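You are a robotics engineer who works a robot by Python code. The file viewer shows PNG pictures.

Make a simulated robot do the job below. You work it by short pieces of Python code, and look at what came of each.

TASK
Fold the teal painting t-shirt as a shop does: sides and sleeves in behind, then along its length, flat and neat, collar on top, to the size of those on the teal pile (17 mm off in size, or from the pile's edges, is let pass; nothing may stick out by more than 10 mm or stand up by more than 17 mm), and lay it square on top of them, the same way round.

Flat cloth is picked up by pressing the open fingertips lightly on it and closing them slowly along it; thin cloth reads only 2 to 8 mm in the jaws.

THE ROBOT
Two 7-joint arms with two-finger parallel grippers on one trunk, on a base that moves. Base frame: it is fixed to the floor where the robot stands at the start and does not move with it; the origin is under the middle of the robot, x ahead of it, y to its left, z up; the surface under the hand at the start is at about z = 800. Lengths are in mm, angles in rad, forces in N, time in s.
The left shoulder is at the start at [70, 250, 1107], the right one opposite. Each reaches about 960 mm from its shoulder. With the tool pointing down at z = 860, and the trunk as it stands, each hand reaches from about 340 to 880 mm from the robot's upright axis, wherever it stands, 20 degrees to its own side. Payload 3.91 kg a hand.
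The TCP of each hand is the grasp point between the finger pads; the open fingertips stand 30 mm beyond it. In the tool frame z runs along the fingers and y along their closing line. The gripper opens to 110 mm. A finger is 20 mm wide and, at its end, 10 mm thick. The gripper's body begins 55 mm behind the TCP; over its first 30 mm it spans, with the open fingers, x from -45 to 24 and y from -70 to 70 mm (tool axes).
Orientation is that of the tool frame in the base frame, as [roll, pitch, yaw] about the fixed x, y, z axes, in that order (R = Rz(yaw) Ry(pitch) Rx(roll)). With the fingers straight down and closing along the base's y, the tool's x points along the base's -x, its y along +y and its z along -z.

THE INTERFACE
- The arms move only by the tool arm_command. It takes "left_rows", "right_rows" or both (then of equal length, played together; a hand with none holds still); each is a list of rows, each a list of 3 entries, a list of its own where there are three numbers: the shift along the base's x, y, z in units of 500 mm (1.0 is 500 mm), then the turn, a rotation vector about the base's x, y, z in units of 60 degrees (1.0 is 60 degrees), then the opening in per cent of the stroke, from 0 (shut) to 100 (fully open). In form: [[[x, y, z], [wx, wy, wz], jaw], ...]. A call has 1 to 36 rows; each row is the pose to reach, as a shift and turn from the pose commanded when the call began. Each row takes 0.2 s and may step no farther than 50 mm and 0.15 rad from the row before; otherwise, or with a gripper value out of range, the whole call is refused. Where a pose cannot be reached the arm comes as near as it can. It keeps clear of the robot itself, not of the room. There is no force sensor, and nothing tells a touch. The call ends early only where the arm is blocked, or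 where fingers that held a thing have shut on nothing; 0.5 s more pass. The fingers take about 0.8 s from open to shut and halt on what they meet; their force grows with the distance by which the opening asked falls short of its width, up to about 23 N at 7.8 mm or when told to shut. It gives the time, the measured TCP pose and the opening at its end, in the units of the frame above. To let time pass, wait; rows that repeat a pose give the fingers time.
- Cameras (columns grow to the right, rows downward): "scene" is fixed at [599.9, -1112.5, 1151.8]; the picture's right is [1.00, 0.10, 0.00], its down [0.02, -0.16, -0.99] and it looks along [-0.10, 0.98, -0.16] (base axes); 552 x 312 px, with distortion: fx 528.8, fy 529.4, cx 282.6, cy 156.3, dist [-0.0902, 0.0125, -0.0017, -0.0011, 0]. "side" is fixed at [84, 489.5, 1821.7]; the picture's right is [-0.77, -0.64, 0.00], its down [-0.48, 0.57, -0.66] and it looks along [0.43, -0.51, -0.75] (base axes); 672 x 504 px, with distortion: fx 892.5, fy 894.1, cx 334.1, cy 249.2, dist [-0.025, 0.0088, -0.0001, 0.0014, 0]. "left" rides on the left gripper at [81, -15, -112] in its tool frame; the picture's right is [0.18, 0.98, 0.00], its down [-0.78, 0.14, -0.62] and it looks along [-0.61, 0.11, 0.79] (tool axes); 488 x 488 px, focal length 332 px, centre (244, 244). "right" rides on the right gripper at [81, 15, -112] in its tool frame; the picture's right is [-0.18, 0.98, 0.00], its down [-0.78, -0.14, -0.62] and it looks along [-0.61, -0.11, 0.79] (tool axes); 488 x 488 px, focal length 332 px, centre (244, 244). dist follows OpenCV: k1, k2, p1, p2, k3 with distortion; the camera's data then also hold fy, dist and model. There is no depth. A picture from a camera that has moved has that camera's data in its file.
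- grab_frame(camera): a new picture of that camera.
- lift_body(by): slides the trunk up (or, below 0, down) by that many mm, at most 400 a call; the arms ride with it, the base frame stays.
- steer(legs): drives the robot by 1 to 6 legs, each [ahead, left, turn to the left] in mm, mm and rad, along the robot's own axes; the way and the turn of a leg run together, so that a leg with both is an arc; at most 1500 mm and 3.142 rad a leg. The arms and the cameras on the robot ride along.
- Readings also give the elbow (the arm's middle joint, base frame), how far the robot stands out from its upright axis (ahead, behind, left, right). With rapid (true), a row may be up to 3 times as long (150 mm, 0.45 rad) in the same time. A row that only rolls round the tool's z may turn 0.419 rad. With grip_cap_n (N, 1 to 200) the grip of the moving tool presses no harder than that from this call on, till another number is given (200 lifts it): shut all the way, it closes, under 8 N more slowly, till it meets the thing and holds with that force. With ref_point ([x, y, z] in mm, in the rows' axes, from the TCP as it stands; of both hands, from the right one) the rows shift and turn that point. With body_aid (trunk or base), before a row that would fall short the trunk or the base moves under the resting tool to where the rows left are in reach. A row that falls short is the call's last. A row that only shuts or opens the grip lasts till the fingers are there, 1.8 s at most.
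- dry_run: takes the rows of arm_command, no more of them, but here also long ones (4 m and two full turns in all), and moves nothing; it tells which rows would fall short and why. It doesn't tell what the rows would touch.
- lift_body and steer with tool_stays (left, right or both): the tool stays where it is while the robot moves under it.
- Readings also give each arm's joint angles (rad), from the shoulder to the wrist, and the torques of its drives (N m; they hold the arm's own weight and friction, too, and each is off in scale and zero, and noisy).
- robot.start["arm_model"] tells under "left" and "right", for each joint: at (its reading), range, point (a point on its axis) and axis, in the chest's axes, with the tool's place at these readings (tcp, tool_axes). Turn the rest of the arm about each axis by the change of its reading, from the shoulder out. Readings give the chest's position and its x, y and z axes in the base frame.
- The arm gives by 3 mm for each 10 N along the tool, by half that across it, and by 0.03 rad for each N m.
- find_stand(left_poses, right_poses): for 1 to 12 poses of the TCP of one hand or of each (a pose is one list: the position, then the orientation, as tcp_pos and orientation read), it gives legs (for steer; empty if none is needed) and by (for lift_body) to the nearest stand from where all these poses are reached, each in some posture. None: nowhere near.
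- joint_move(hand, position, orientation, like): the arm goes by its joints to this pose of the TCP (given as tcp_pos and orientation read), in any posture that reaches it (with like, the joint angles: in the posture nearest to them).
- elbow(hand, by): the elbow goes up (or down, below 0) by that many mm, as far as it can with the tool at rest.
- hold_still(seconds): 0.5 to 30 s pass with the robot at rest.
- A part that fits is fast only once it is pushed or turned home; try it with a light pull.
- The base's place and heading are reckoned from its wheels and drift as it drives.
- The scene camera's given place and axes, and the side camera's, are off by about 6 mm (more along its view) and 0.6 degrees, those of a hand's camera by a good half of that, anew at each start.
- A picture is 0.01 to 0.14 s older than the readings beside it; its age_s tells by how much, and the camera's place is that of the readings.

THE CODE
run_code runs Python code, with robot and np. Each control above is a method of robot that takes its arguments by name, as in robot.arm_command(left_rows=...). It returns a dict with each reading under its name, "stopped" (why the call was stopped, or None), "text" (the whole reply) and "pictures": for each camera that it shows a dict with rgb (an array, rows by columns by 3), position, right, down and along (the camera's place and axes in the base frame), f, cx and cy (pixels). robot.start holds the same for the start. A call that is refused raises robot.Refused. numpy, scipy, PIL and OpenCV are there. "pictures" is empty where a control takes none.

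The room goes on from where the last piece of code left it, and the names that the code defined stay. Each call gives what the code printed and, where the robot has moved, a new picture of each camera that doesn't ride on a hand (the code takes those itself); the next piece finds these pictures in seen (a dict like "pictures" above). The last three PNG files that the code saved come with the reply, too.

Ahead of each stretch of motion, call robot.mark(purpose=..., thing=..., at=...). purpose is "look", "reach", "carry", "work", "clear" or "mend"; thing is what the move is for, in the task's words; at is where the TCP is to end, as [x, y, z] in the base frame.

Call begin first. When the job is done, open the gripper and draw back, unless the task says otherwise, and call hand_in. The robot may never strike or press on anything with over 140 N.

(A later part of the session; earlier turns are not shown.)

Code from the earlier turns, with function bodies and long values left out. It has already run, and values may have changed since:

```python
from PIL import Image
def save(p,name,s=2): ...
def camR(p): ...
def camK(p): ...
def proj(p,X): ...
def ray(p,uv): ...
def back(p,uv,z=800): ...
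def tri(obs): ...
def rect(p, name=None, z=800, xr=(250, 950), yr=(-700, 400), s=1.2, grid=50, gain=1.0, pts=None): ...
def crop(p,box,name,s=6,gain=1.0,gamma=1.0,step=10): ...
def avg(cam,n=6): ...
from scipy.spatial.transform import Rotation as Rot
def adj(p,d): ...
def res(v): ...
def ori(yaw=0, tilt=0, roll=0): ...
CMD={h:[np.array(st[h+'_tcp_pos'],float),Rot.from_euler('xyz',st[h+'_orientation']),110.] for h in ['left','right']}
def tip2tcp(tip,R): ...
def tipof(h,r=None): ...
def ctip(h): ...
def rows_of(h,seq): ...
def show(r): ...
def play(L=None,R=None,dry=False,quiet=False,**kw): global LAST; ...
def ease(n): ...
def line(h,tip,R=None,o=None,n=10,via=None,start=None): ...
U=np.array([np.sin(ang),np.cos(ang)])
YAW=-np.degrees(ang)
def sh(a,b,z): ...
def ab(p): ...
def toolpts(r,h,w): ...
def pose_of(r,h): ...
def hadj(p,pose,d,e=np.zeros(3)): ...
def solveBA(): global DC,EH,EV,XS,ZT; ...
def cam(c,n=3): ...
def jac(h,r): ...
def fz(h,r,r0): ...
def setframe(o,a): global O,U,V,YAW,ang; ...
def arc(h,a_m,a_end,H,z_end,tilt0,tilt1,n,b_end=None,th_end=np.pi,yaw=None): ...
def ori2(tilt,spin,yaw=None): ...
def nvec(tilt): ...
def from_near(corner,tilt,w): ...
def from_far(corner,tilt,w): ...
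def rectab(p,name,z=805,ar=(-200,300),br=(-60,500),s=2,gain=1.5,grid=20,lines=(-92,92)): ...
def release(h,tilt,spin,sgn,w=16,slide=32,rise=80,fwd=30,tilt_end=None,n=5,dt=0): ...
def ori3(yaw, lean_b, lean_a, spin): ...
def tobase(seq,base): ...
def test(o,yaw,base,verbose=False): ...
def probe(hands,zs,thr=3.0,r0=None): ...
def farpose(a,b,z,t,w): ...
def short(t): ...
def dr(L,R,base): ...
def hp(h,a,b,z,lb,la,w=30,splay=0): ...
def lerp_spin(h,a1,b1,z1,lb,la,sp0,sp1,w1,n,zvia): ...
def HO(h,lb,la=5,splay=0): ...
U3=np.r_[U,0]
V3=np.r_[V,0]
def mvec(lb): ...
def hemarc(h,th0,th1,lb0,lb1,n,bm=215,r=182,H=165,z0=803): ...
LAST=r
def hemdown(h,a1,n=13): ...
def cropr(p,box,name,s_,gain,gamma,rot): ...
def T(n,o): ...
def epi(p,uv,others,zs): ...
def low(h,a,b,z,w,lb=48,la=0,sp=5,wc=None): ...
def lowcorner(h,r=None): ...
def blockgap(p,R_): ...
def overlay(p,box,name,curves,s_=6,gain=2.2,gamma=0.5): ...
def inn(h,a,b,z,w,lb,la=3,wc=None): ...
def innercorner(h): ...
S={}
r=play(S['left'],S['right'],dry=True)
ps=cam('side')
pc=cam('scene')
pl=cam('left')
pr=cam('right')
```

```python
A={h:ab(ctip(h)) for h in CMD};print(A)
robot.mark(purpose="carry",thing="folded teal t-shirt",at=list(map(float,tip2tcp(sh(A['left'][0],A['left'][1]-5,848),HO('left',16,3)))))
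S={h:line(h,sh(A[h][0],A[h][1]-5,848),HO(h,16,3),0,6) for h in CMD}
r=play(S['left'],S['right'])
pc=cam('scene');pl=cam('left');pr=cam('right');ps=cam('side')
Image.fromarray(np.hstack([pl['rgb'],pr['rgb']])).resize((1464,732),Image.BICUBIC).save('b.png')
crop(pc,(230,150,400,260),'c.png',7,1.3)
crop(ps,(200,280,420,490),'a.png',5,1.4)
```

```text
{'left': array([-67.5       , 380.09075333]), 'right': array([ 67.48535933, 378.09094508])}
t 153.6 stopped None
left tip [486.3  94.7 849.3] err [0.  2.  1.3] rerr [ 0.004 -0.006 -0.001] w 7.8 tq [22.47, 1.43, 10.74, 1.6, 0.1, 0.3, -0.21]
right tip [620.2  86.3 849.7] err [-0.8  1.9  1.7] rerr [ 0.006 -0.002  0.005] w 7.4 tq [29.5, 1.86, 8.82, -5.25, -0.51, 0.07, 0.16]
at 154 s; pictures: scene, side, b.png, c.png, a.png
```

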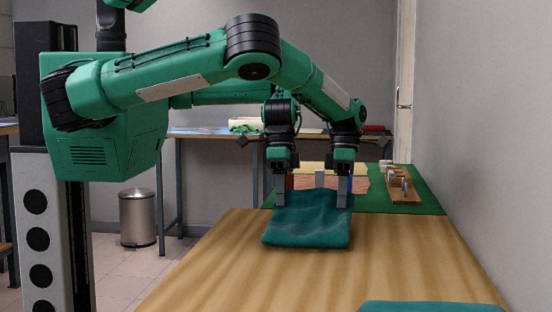

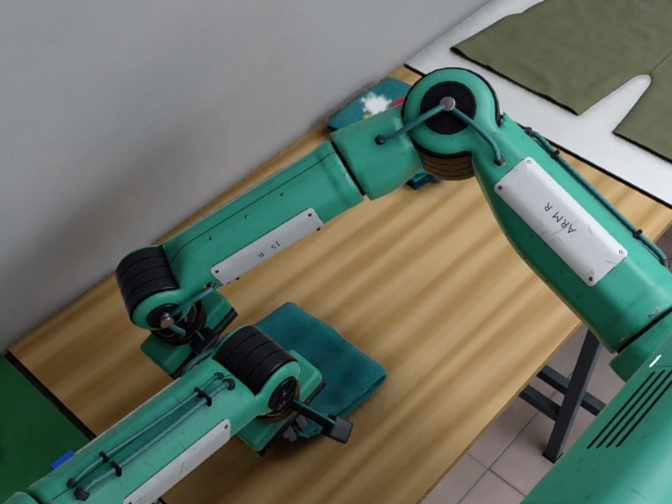

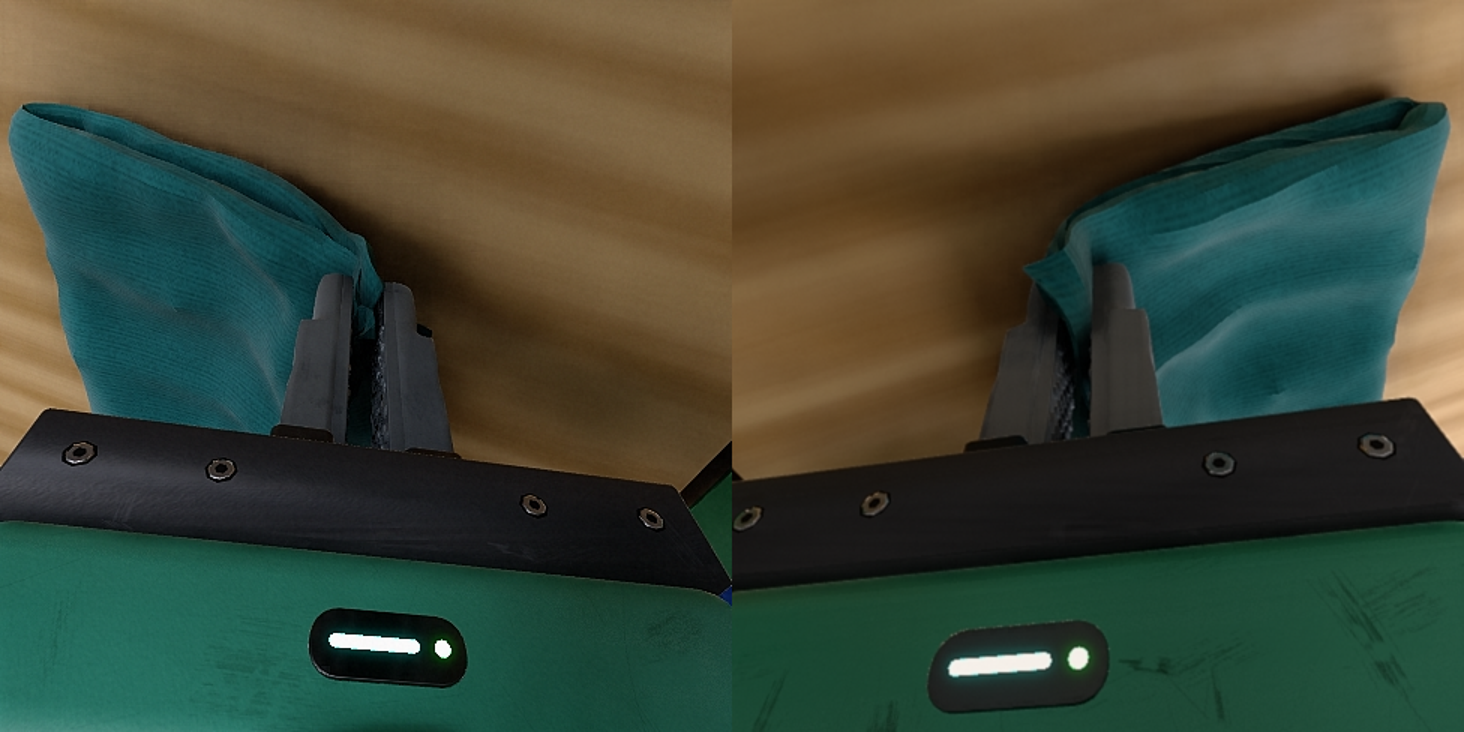

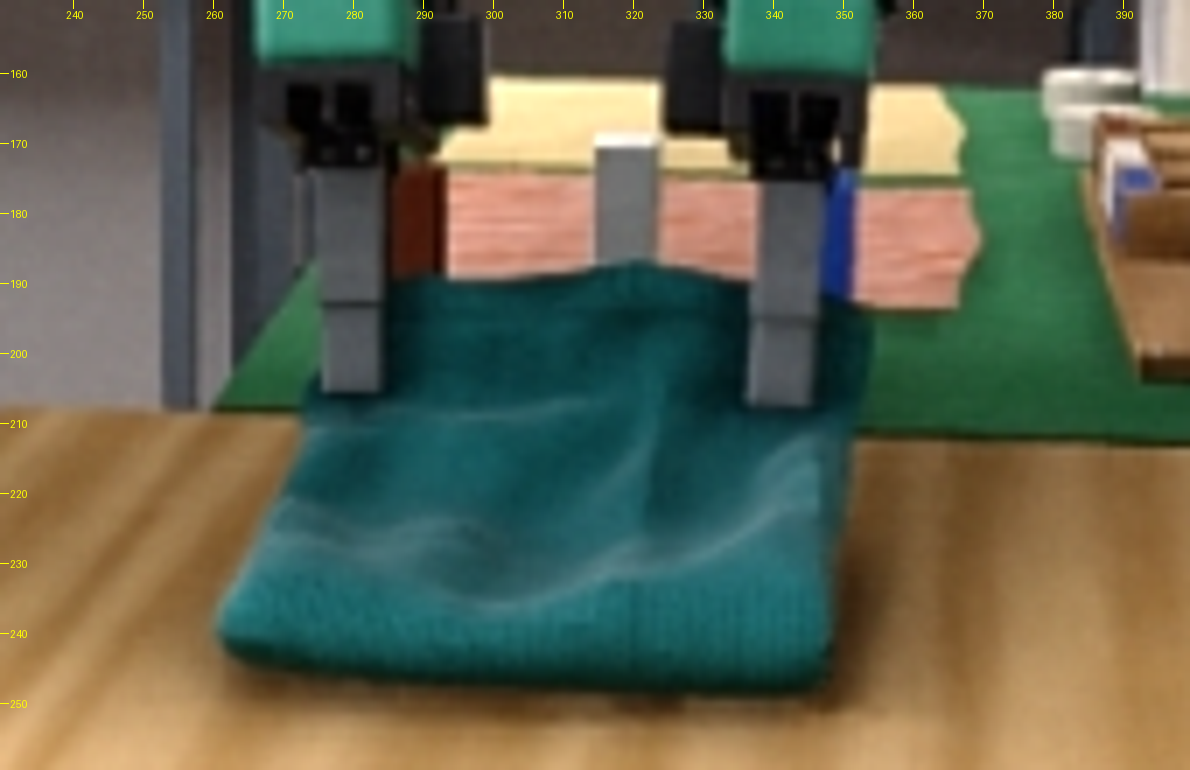

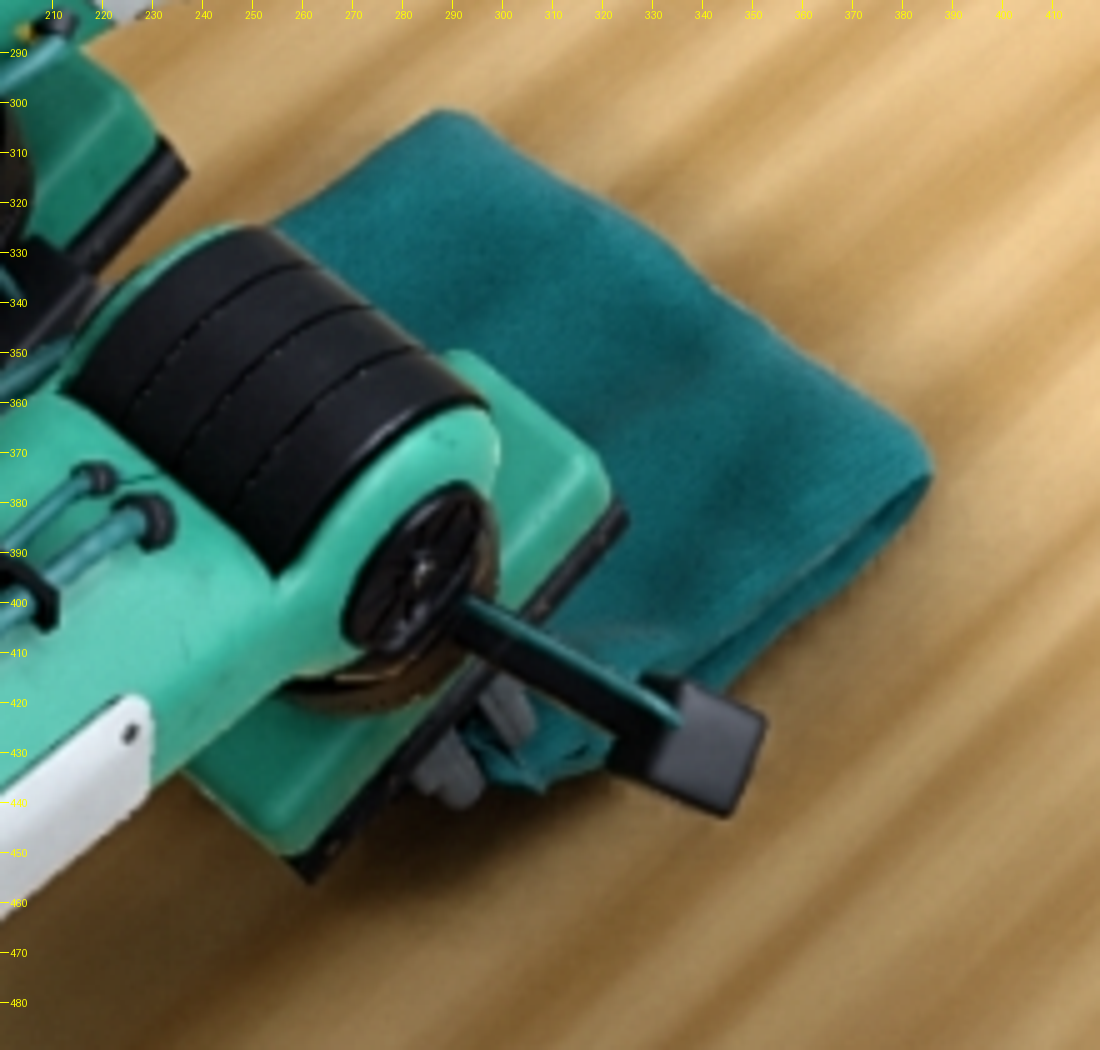

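```python
def pair(c,yaw,lb,la=3,half=67.5,w=0):
    # c: mid point of the two tips; yaw: heading of the packet frame (YAW now, YAW-90 at the pile); lb>0 wrist leans to the collar face
    Rz=Rot.from_euler('z',yaw,degrees=True);v=Rz.apply([1,0,0]);c=np.array(c,float)
    return ((c-half*v,ori3(yaw,lb,-la,0),w),(c+half*v,ori3(yaw,lb,la,-179.9),w))
def seqs(lst):
    P=[pair(*a) for a in lst];return [p[0] for p in P],[p[1] for p in P]
c0=(ctip('left')+ctip('right'))/2;print(c0,YAW,np.linalg.norm(ctip('left')-ctip('right')))
lift=[(c0+[0,-15,70],YAW,10),(c0+[0,-35,140],YAW,4),(c0+[0,-45,195],YAW,0)]
turn=[(c0+[0,-45,195]+np.array([60,0,5])*s,YAW-89*s,-20*s) for s in (.2,.4,.6,.8,1)]
L,R=seqs(lift+turn);print(dr(L,R,(0,0,0)))
for by in (-560,-610,-660):
  for bx in (0,):
    lay=[((620,45+by,1045),-92,-20),((720,-479,1045),-92,-30),((810,-479,1030),-92,-35),((810,-479,995),-92,-35),((770,-479,960),-92,-45),((720,-479,900),-92,-55),((690,-479,845),-92,-62),((620,-479,850),-92,-62)]
    L1,R1=seqs(lay)
    L2=L+tobase(L1,(bx,by,0));R2=R+tobase(R1,(bx,by,0))
    print(by,bx,dr(L2,R2,(0,0,0)))
```

```text
[553.69323755  88.51886902 848.        ] -2.6929016371148693 135.0001721017607
every row is in reach
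-560 0 right: row 15, 16 (row 15: joint 5, 7 at its end; short by 24.0 mm and 0.052 rad
-610 0 right: row 15, 16 (row 15: joint 5, 7 at its end; short by 30.0 mm and 0.07 rad; the last pose is in reach with the trunk moved by -100.0 mm
-660 0 right: row 15, 16 (row 15: joint 5, 7 at its end; short by 34.0 mm and 0.07 rad; the last pose is in reach with the trunk moved by 150.0 mm
at 154 s; pictures: scene, side
```

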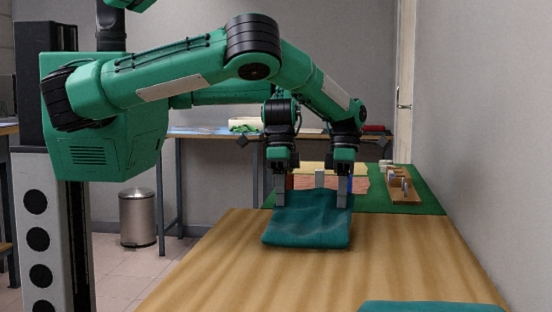

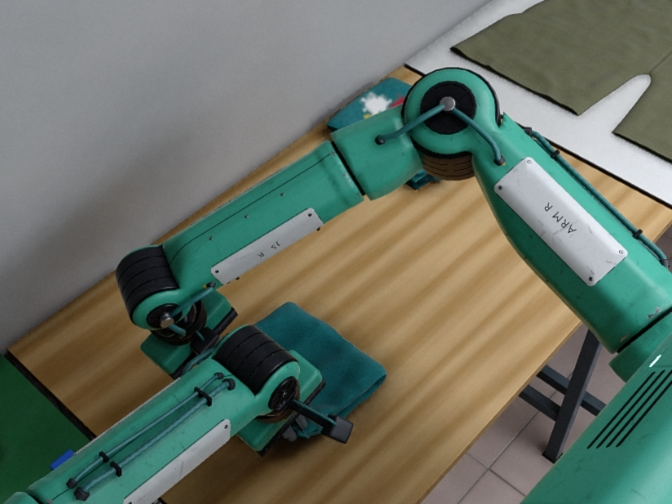

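```python
for h in ['left','right']:
    print(h,[ (j['at'],j['range']) for j in robot.start['arm_model'][h]['joints']] if 'joints' in robot.start['arm_model'][h] else robot.start['arm_model'][h])
def trial(bx,by,bz,lean=62):
    lay=[((620+bx,45+by,1045+bz),-92,-20),((720,-479,1045),-92,-30),((810,-479,1030),-92,-35),((810,-479,995),-92,-35),((770,-479,960),-92,-45),((720,-479,900),-92,-(lean-7)),((690,-479,845),-92,-lean),((620,-479,850),-92,-lean)]
    L1,R1=seqs(lay)
    return dr(L+tobase(L1,(bx,by,0,bz)),R+tobase(R1,(bx,by,0,bz)),(0,0,0))
for bx in (-100,-50,0):
  for bz in (-200,-100,0,100):
    print(bx,bz,trial(bx,-620,bz))
```

```text
left {'at': [2.00469, 0.57683, -1.67464, 1.54287, 1.93243, -1.7188, 0.97826], 'range': [[-1.15192, 2.96706], [-0.40143, 2.56563], [-2.56563, 2.56563], [0.03491, 2.51327], [-2.86234, 2.86234], [-2.00713, 2.00713], [-3.00197, 3.00197]], 'point': [[65.9, 175.0, 0.5], [65.9, 250.6, 0.4], [157.1, 316.1, 43.0], [380.3, 452.2, 145.1], [461.1, 366.7, 169.4], [601.1, 160.9, 206.2], [601.1, 161.0, 151.2]], 'axis': [[0.0, -1.0, 0.0006], [-0.4237, 0.0005, 0.9058], [-0.7592, -0.5456, -0.3548], [0.3702, 0.0863, -0.9249], [-0.5563, 0.818, -0.1463], [-0.8268, -0.5625, -0.001], [-0.0001, -0.0015, 1.0]], 'slides': [False, False, False, False, False, False, False], 'tcp': [601.1, 161.2, 16.2], 'tool_axes': [[-1.0, -0.0048, -0.0002], [-0.0048, 1.0, 0.0015], [0.0001, 0.0015, -1.0]]}
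right {'at': [2.05251, 1.09048, -1.65789, 2.22617, -1.18054, 1.70536, -1.98723], 'range': [[-1.15192, 2.96706], [-0.40143, 2.56563], [-2.56563, 2.56563], [0.03491, 2.51327], [-2.86234, 2.86234], [-2.00713, 2.00713], [-3.00197, 3.00197]], 'point': [[65.9, -173.8, 0.7], [65.9, -249.4, 0.7], [115.0, -355.8, 26.6], [245.9, -594.8, 93.8], [310.0, -496.1, 117.2], [411.3, -268.3, 150.9], [411.2, -268.2, 95.9]], 'axis': [[0.0, -1.0, 0.0006], [0.4666, -0.0005, -0.8845], [0.4087, -0.8867, 0.2161], [-0.3965, 0.0407, 0.9171], [0.4026, 0.9055, 0.1339], [-0.9138, 0.4061, 0.0017], [-0.0017, 0.0004, -1.0]], 'slides': [False, False, False, False, False, False, False], 'tcp': [411.0, -268.2, -39.1], 'tool_axes': [[-1.0, 0.0017, 0.0017], [0.0017, 1.0, 0.0004], [-0.0017, 0.0004, -1.0]]}
-100 -200 left: row 11, 12 (row 11: the arm is stretched; short by 54.0 mm and 0.052 rad; the last pose is in reach with the trunk moved by -50.0 mm | right: row 11 (row 11: the arm is stretched; short by 24.0 mm and 0.017 rad
-100 -100 every row is in reach
-100 0 right: row 15, 16 (row 15: joint 5, 7 at its end; short by 10.0 mm and 0.017 rad; the last pose is in reach with the trunk moved by -100.0 mm
-100 100 right: row 15, 16 (row 15: joint 5, 7 at its end; short by 45.0 mm and 0.105 rad; the last pose is in reach with the trunk moved by 50.0 mm
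-50 -200 every row is in reach
-50 -100 every row is in reach
-50 0 right: row 15, 16 (row 15: joint 5, 7 at its end; short by 21.0 mm and 0.052 rad; the last pose is in reach with the trunk moved by -150.0 mm
-50 100 right: row 15, 16 (row 15: joint 5, 7 at its end; short by 57.0 mm and 0.122 rad; the last pose is in reach with the trunk moved by 50.0 mm
0 -200 every row is in reach
0 -100 every row is in reach
0 0 right: row 15, 16 (row 15: joint 5, 7 at its end; short by 30.0 mm and 0.07 rad; the last pose is in reach with the trunk moved by 150.0 mm
0 100 right: row 15, 16 (row 15: joint 5, 7 at its end; short by 68.0 mm and 0.14 rad; the last pose is in reach with the trunk moved by 50.0 mm
at 154 s; pictures: scene, side
```

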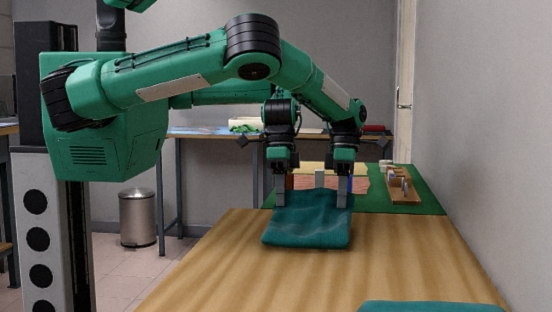

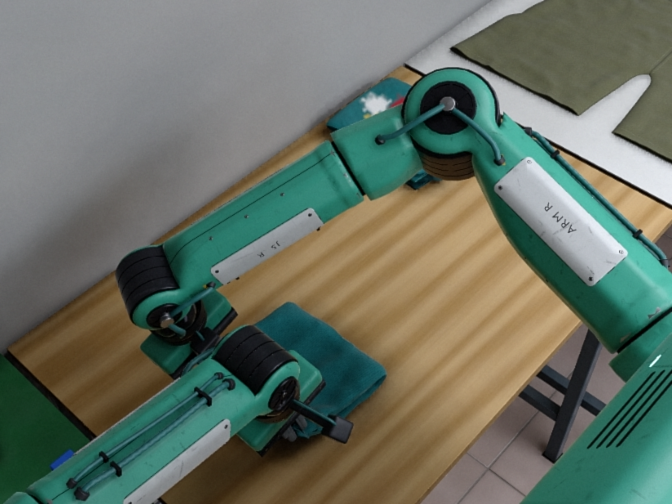

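```python
def pathpair(keys,n):
    # keys: list of (c,yaw,lb,w); smooth spline through them, eased
    from scipy.interpolate import PchipInterpolator
    K=np.array([list(k[0])+[k[1],k[2],k[3] if len(k)>3 else 0] for k in keys],float)
    d=np.linalg.norm(np.diff(K[:,:3],axis=0),axis=1)+2.0*np.abs(np.diff(K[:,3]))+2.0*np.abs(np.diff(K[:,4]))+0.5*np.abs(np.diff(K[:,5]))
    s=np.r_[0,np.cumsum(d)];s/=s[-1];f=PchipInterpolator(s,K)
    Q=f(np.minimum(ease(n),1))
    P=[pair(q[:3],q[3],q[4],w=max(q[5],0)) for q in Q]
    return [p[0] for p in P],[p[1] for p in P]
c1=c0+[0,-45,195]
L,R=pathpair([(c0,YAW,16),(c0+[0,-18,70],YAW,11),(c0+[0,-38,140],YAW,4),(c1,YAW,0)],13)
robot.mark(purpose="carry",thing="folded teal t-shirt",at=list(map(float,tip2tcp(L[-1][0],L[-1][1]))))
r=play(L,R)
pc=cam('scene');pl=cam('left');pr=cam('right');ps=cam('side')
Image.fromarray(np.hstack([pl['rgb'],pr['rgb']])).resize((1464,732),Image.BICUBIC).save('b.png')
crop(pc,(230,80,400,240),'c.png',6,1.3)
crop(ps,(170,280,420,504),'a.png',5,1.4)
```

```text
t 158.1 stopped None
left tip [ 485.6   48.4 1044.1] err [-0.7  1.7  1.1] rerr [ 0.001 -0.001  0.005] w 7.8 tq [21.35, 3.62, 11.24, -2.79, 0.2, 0.04, -0.13]
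right tip [ 620.2   42.2 1043.6] err [-0.9  1.8  0.6] rerr [ 0.003 -0.006  0.005] w 7.4 tq [26.92, 0.11, 9.61, -6.07, -0.39, -0.34, 0.15]
at 159 s; pictures: scene, side, b.png, c.png, a.png
```

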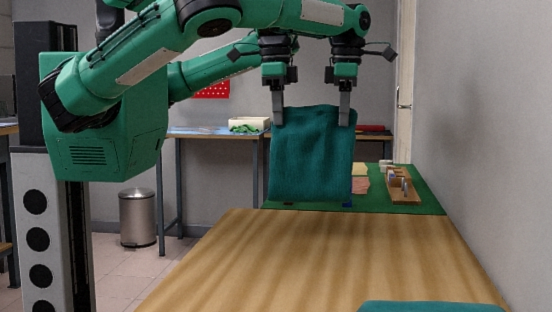

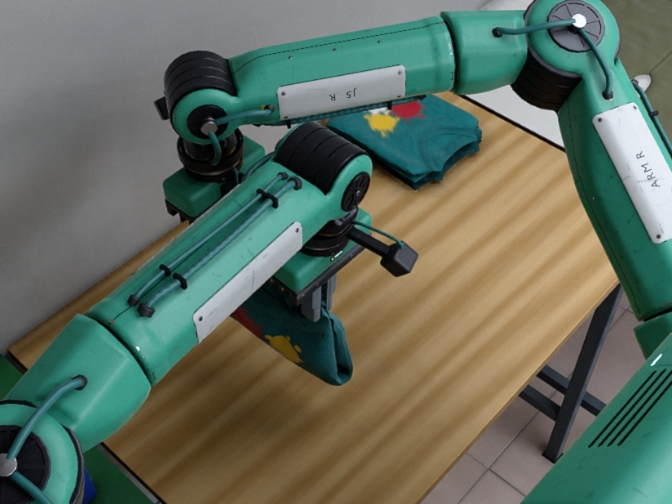

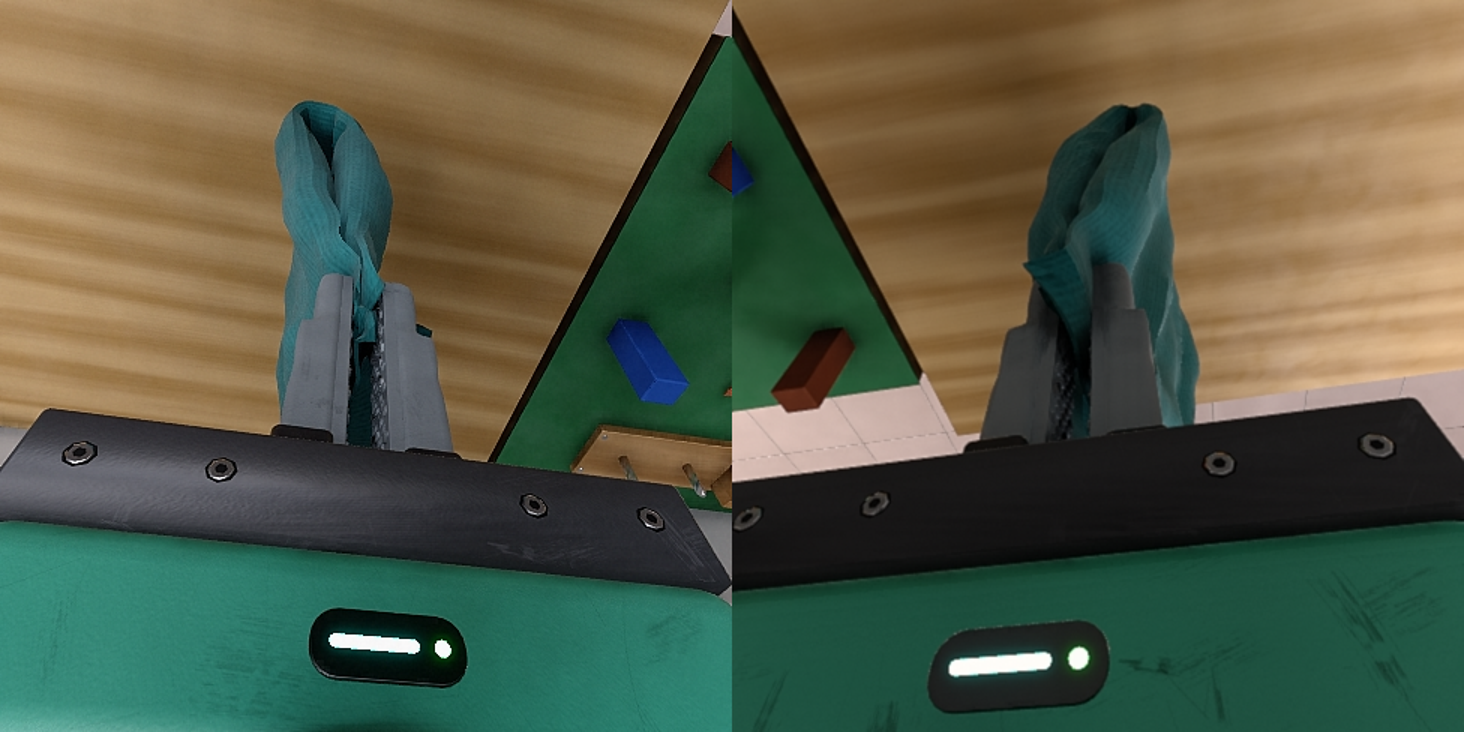

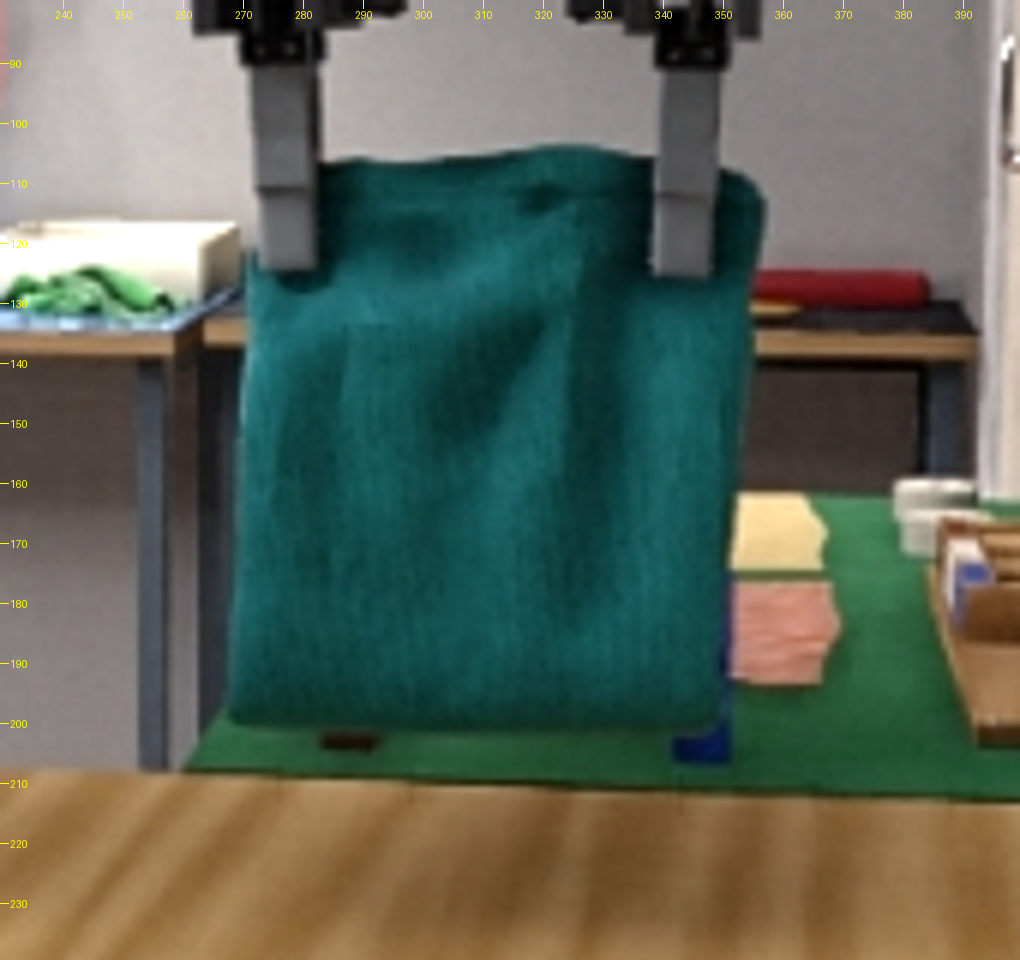

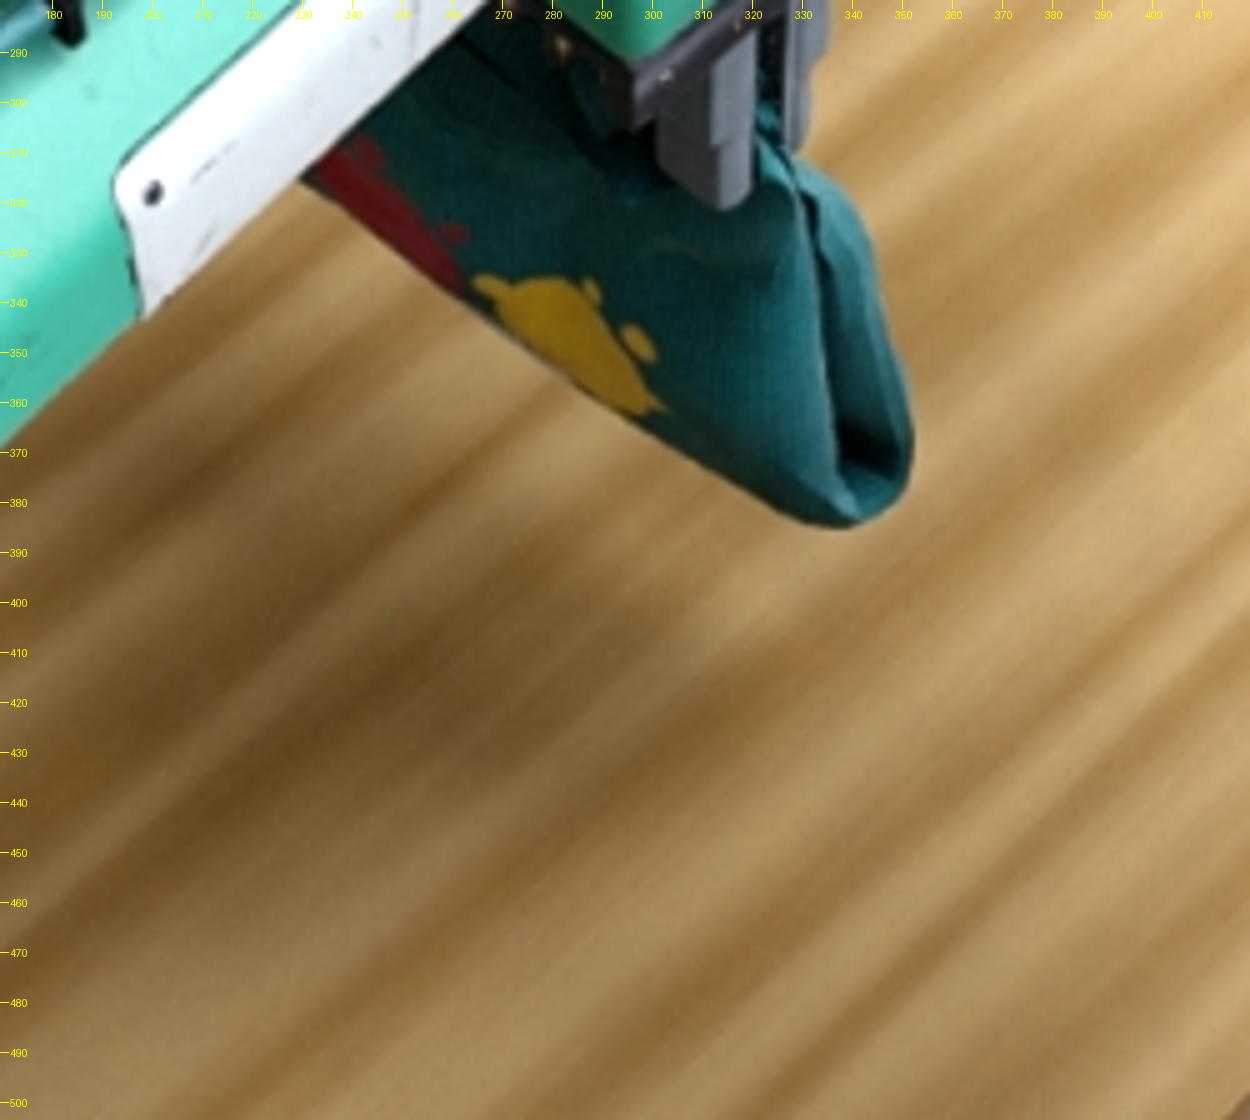

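```python
def backplane(p,uv,p0,n):
    d=ray(p,uv);o=np.array(p['position'],float);return o+d*np.dot(np.array(p0)-o,n)/np.dot(d,n)
cm=(tipof('left')+tipof('right'))/2
for nm,uv,off in [('Ltip',(277.3,124.5),-10),('Rtip',(343.2,125.7),-10),('BL',(267.5,200),0),('BR',(349.5,201.3),0),('Bm',(308,201.3),0),('L122',(270.5,122),0),('L160',(269.3,160),0),('R113',(357.2,113),0),('R160',(353,160),0),('R190',(351,190),0),('top',(325,103.5),0),('topL',(290,106),0)]:
    X=backplane(pc,uv,cm+off*U3,U3)-cm
    print(nm,round(X@V3,1),round(X[2],1))
print(back(ps,(338,385),878),ab(back(ps,(338,385),878)),ab(cm))
crop(ps,(310,60,500,200),'a.png',7,1.2)
crop(pl,(170,50,310,310),'b.png',4,1.6)
crop(pr,(180,50,330,310),'c.png',4,1.6)
```

```text
Ltip -70.9 -1.4
Rtip 72.2 -1.8
BL -95.0 -173.4
BR 89.0 -170.1
Bm -3.2 -173.2
L122 -87.6 3.0
L160 -90.5 -81.8
R113 101.5 25.0
R160 94.6 -77.5
R190 91.8 -144.5
top 31.9 44.7
topL -44.3 38.5
[470.3592472   24.79553435 878.        ] [-80.25539105 306.52262829] [  1.22513801 330.83999209]
at 159 s; pictures: a.png, b.png, c.png
```

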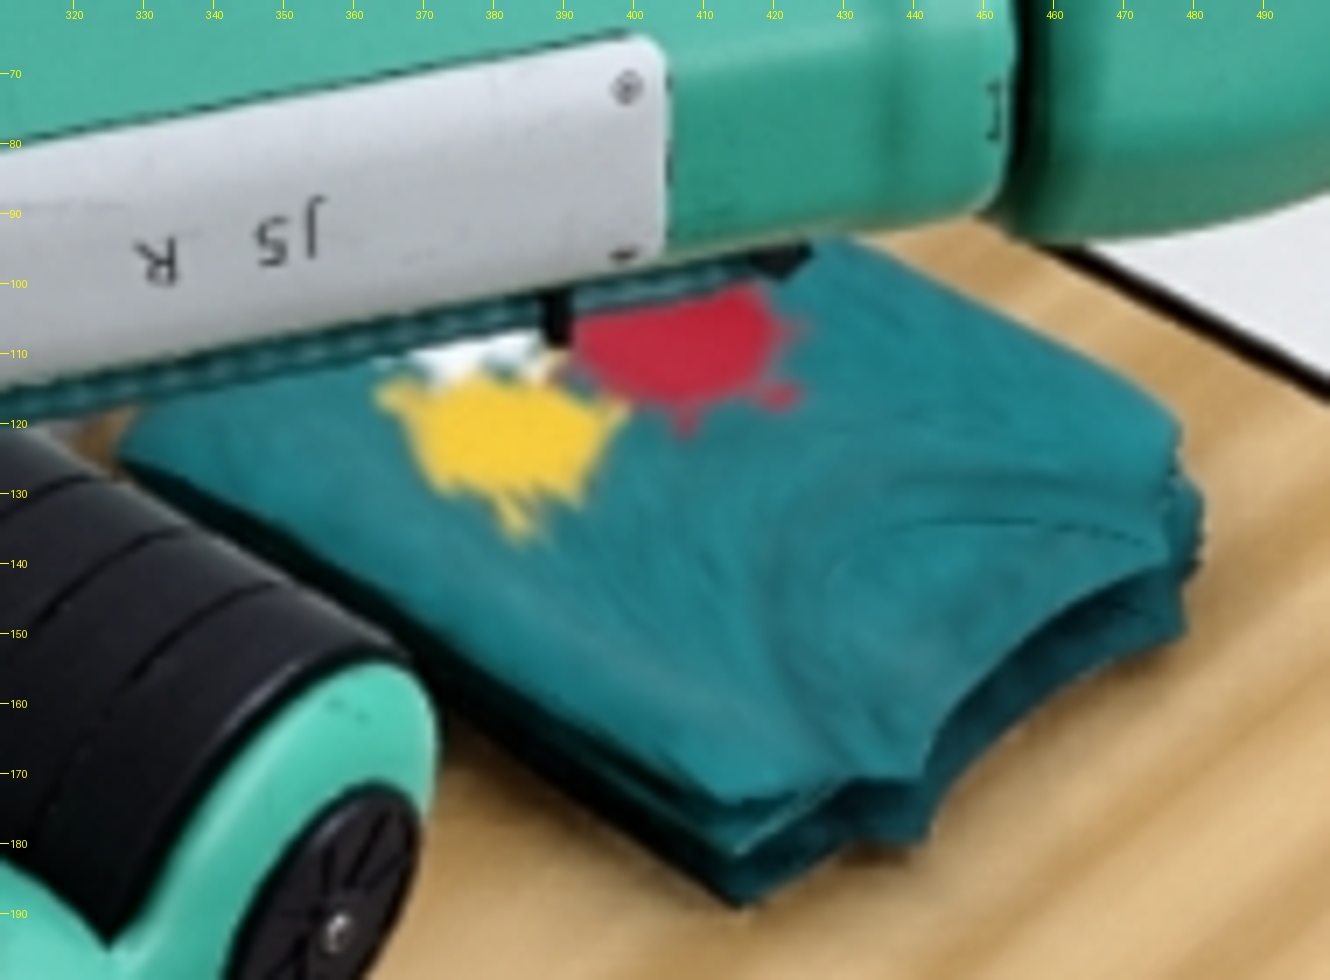

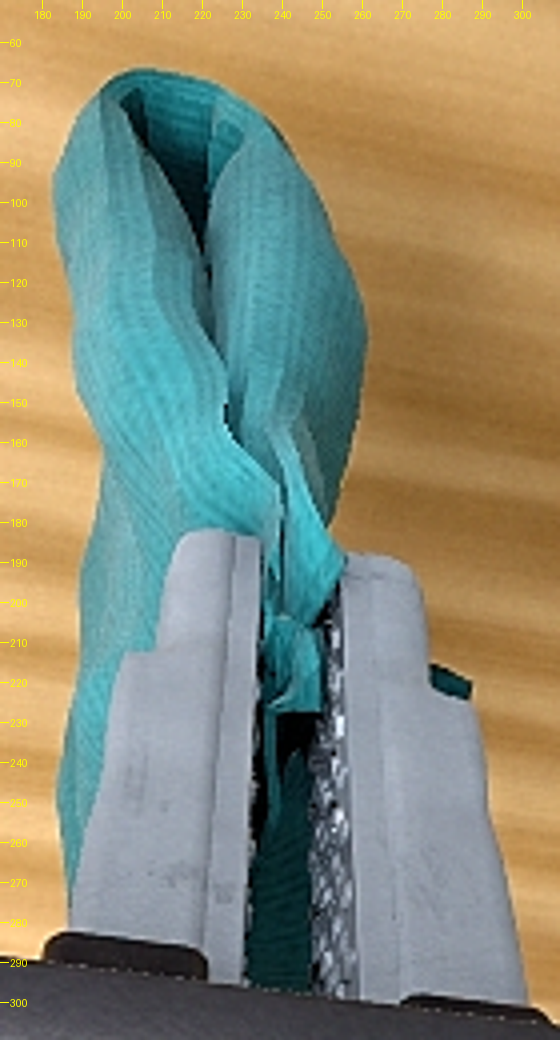

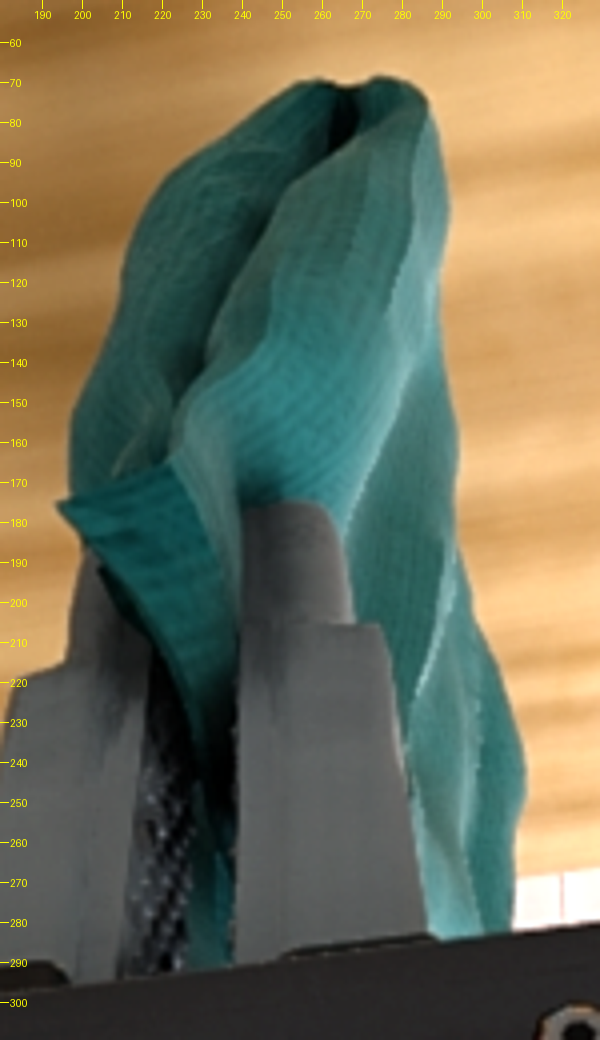

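```python
c2=np.array([610,141,1055.])
L,R=pathpair([(c1,YAW,0),((c1+c2)/2+[-8,0,0],YAW-45,-6),(c2,-92,-18)],18)
play(L,R,dry=True)
robot.mark(purpose="carry",thing="folded teal t-shirt",at=[590,-412,1083])
r=play(L,R)
print(r['left_joint angles'],r['right_joint angles'],r['left_elbow'],r['right_elbow'],r['stands out'])
pc=cam('scene');pl=cam('left');pr=cam('right');ps=cam('side')
Image.fromarray(np.hstack([pl['rgb'],pr['rgb']])).resize((1464,732),Image.BICUBIC).save('b.png')
crop(pc,(270,70,400,220),'c.png',6,1.3)
save(ps,'a.png')
```

```text
every row is in reach
t 162.7 stopped None
left tip [ 611.5  211.  1055.5] err [-0.9  2.5  0.5] rerr [ 0.001 -0.003  0.004] w 7.0 tq [23.82, 0.98, 11.02, -1.69, -0.29, 0.03, -0.2]
right tip [ 606.8   76.1 1055.8] err [-0.8  2.5  0.8] rerr [-0.005  0.002  0.007] w 7.0 tq [22.69, 0.52, 8.34, -7.65, -0.58, -0.45, 0.24]
[1.855, 0.422, -1.503, 1.709, 1.564, -1.569, -0.316] [2.327, 0.475, -2.11, 1.794, -1.222, 1.152, 2.738] [426.9, 573.2, 1208.0] [342.1, -239.9, 1343.9] [640.0, 290.0, 460.0, 500.0]
at 164 s; pictures: scene, side, b.png, c.png, a.png
```

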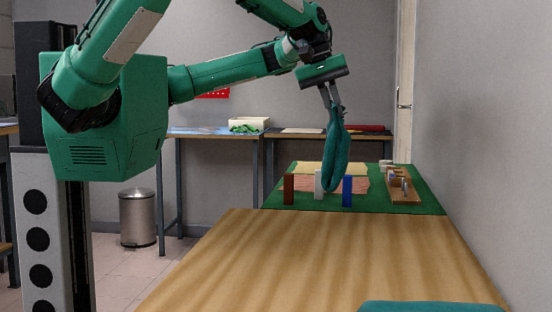

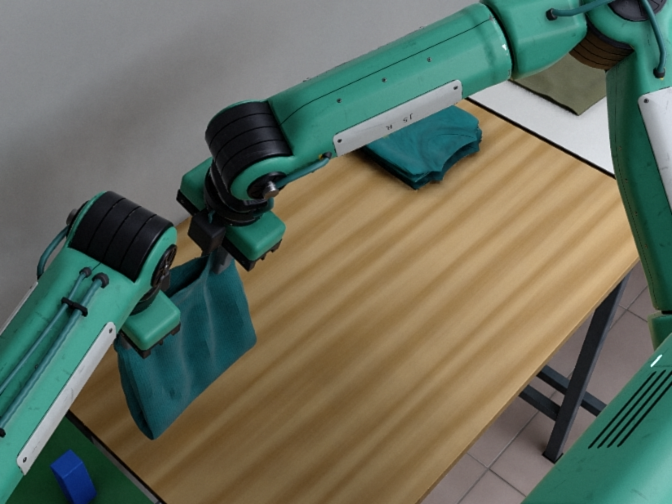

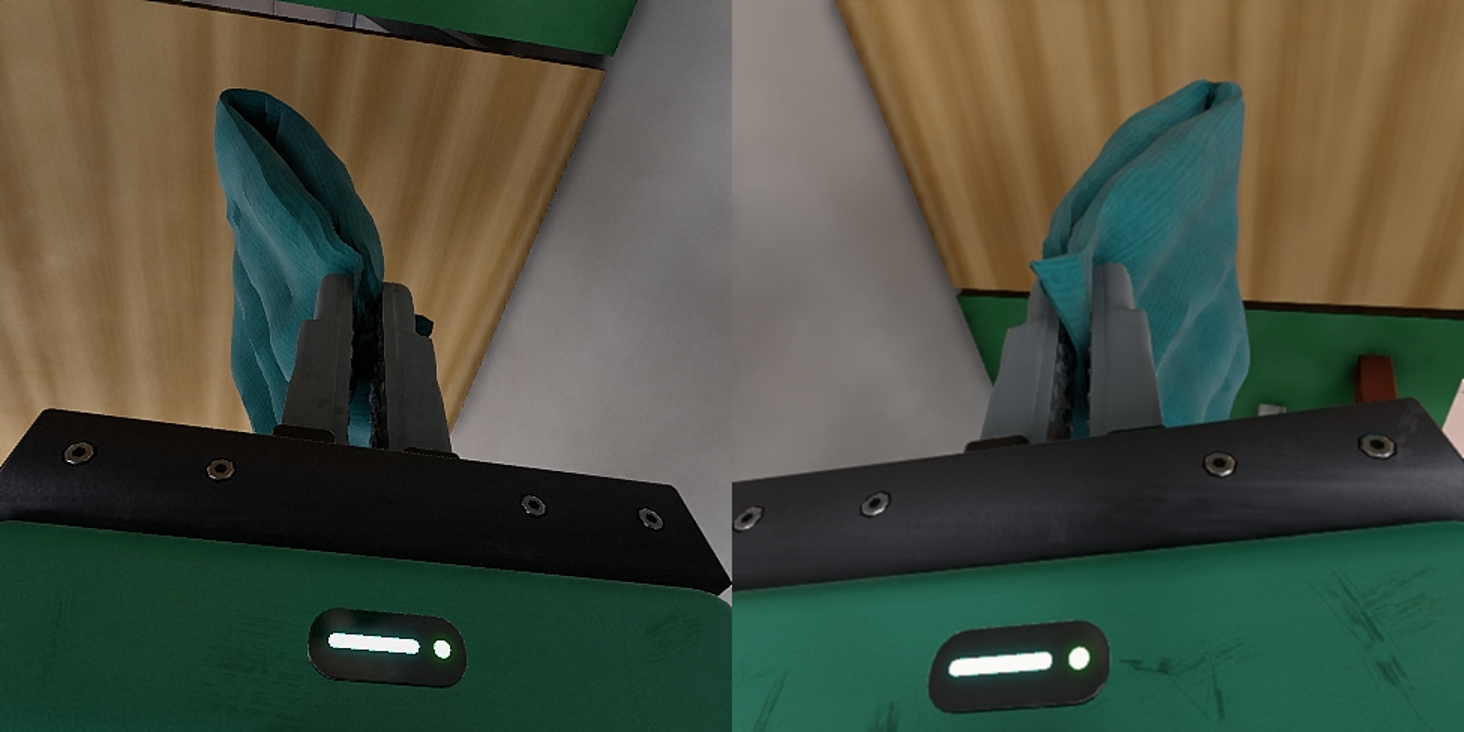

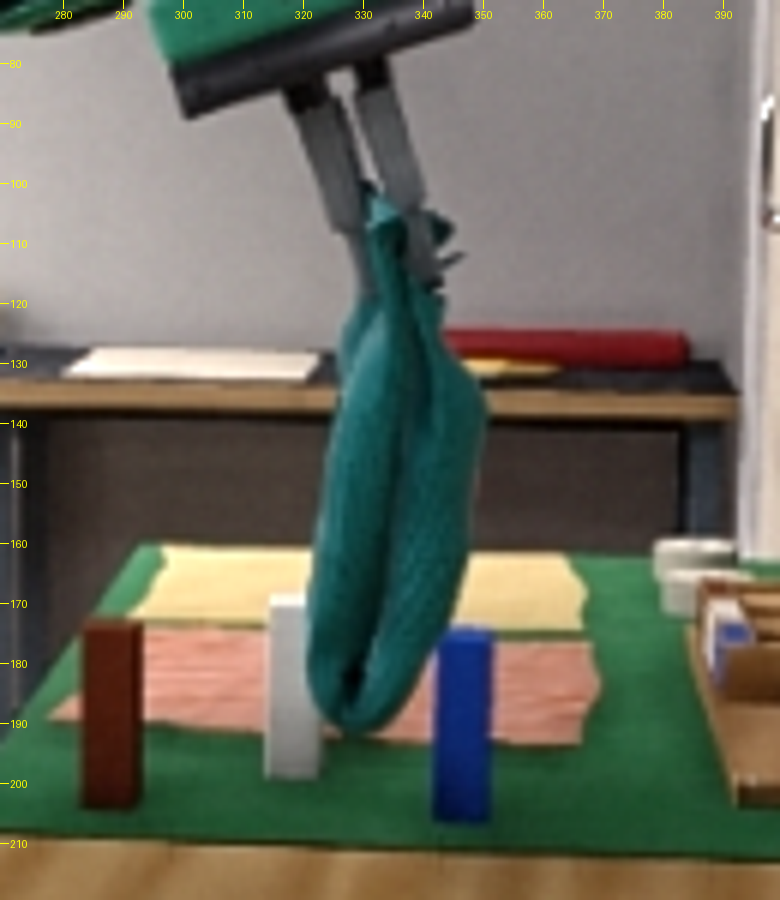

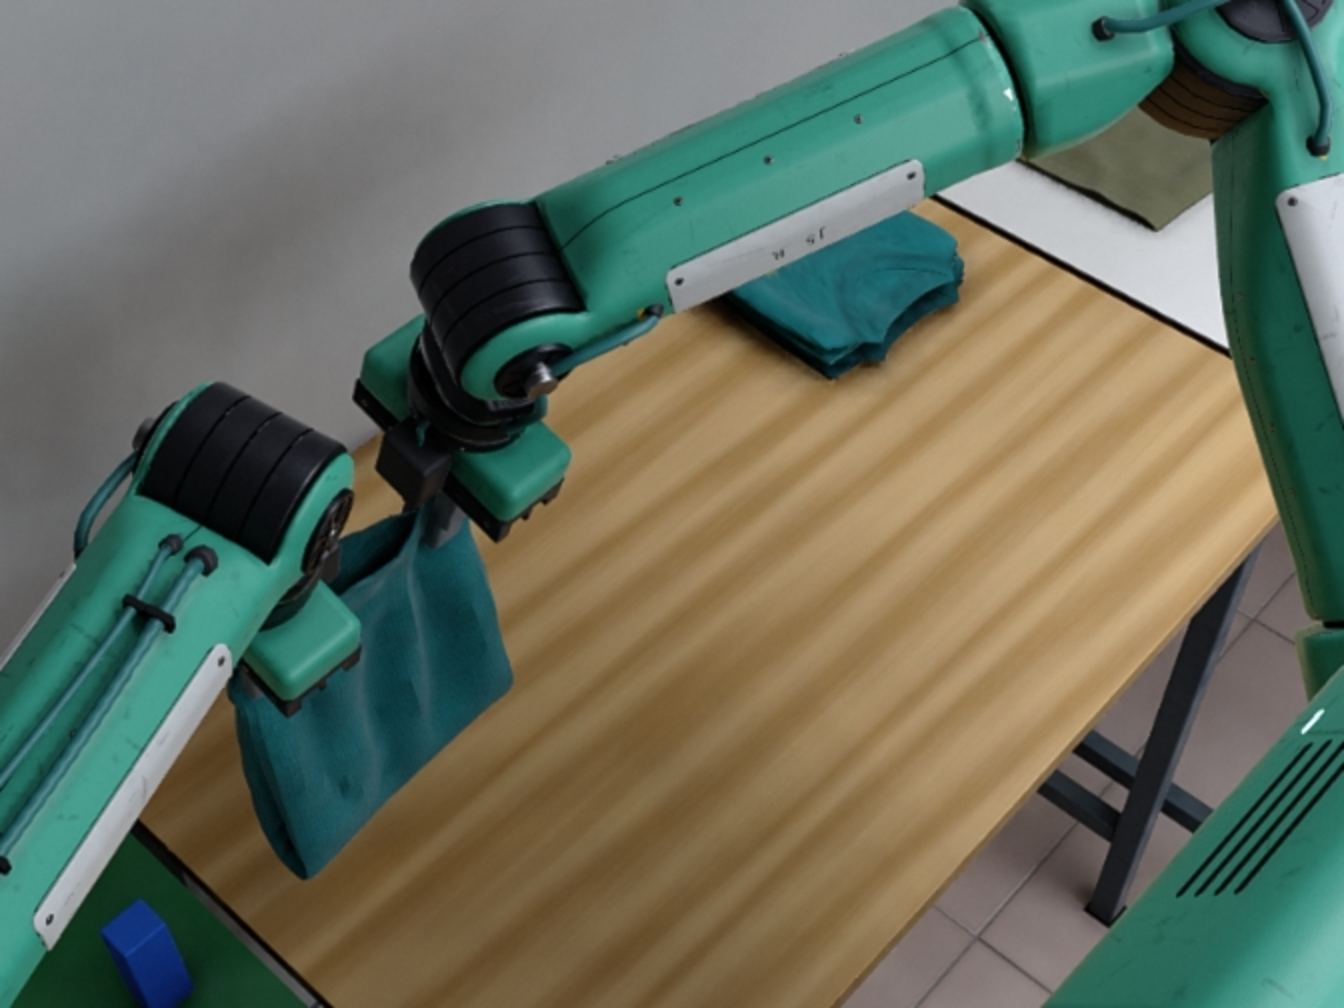

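```python
def resync(r,r0):
    global LAST
    # hands rode along with the base: move the commanded poses by the measured change
    for h in CMD:
        R1=Rot.from_euler('xyz',r[h+'_orientation']);R0=Rot.from_euler('xyz',r0[h+'_orientation'])
        d=np.array(r[h+'_tcp_pos'])-np.array(r0[h+'_tcp_pos'])
        CMD[h]=[CMD[h][0]+d,R1*R0.inv()*CMD[h][1],CMD[h][2]]
    LAST=r
r0=LAST
robot.mark(purpose="carry",thing="folded teal t-shirt",at=[583,-409,1083])
r=robot.steer(legs=[[-20,-620,0]])
resync(r,r0);show(r);print(r['robot x, y, heading'],r['chest position'])
pc=cam('scene');pl=cam('left');pr=cam('right');ps=cam('side')
Image.fromarray(np.hstack([pl['rgb'],pr['rgb']])).resize((1464,732),Image.BICUBIC).save('b.png')
save(pc,'c.png')
save(ps,'a.png')
```

```text
t 171.8 stopped stopped in leg 1: the robot was blocked (the scanner: something stands in the base's way); the commanded pose is now the measured one
left tip [ 590.1 -385.  1056.1] err [-0.9  2.5  0.5] rerr [ 0.001 -0.003  0.004] w 7.0 tq [22.96, 1.28, 10.98, -1.59, -0.39, 0.19, -0.26]
right tip [ 586.9 -519.9 1055.8] err [-0.8  2.5  0.8] rerr [-0.005  0.002  0.007] w 7.0 tq [22.96, 0.12, 8.34, -8.03, -0.56, -0.35, 0.25]
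[-27.3, -427.6, 0.011] [-16.3, -424.1, 1102.0]
at 172 s; pictures: scene, side, b.png, c.png, a.png
```

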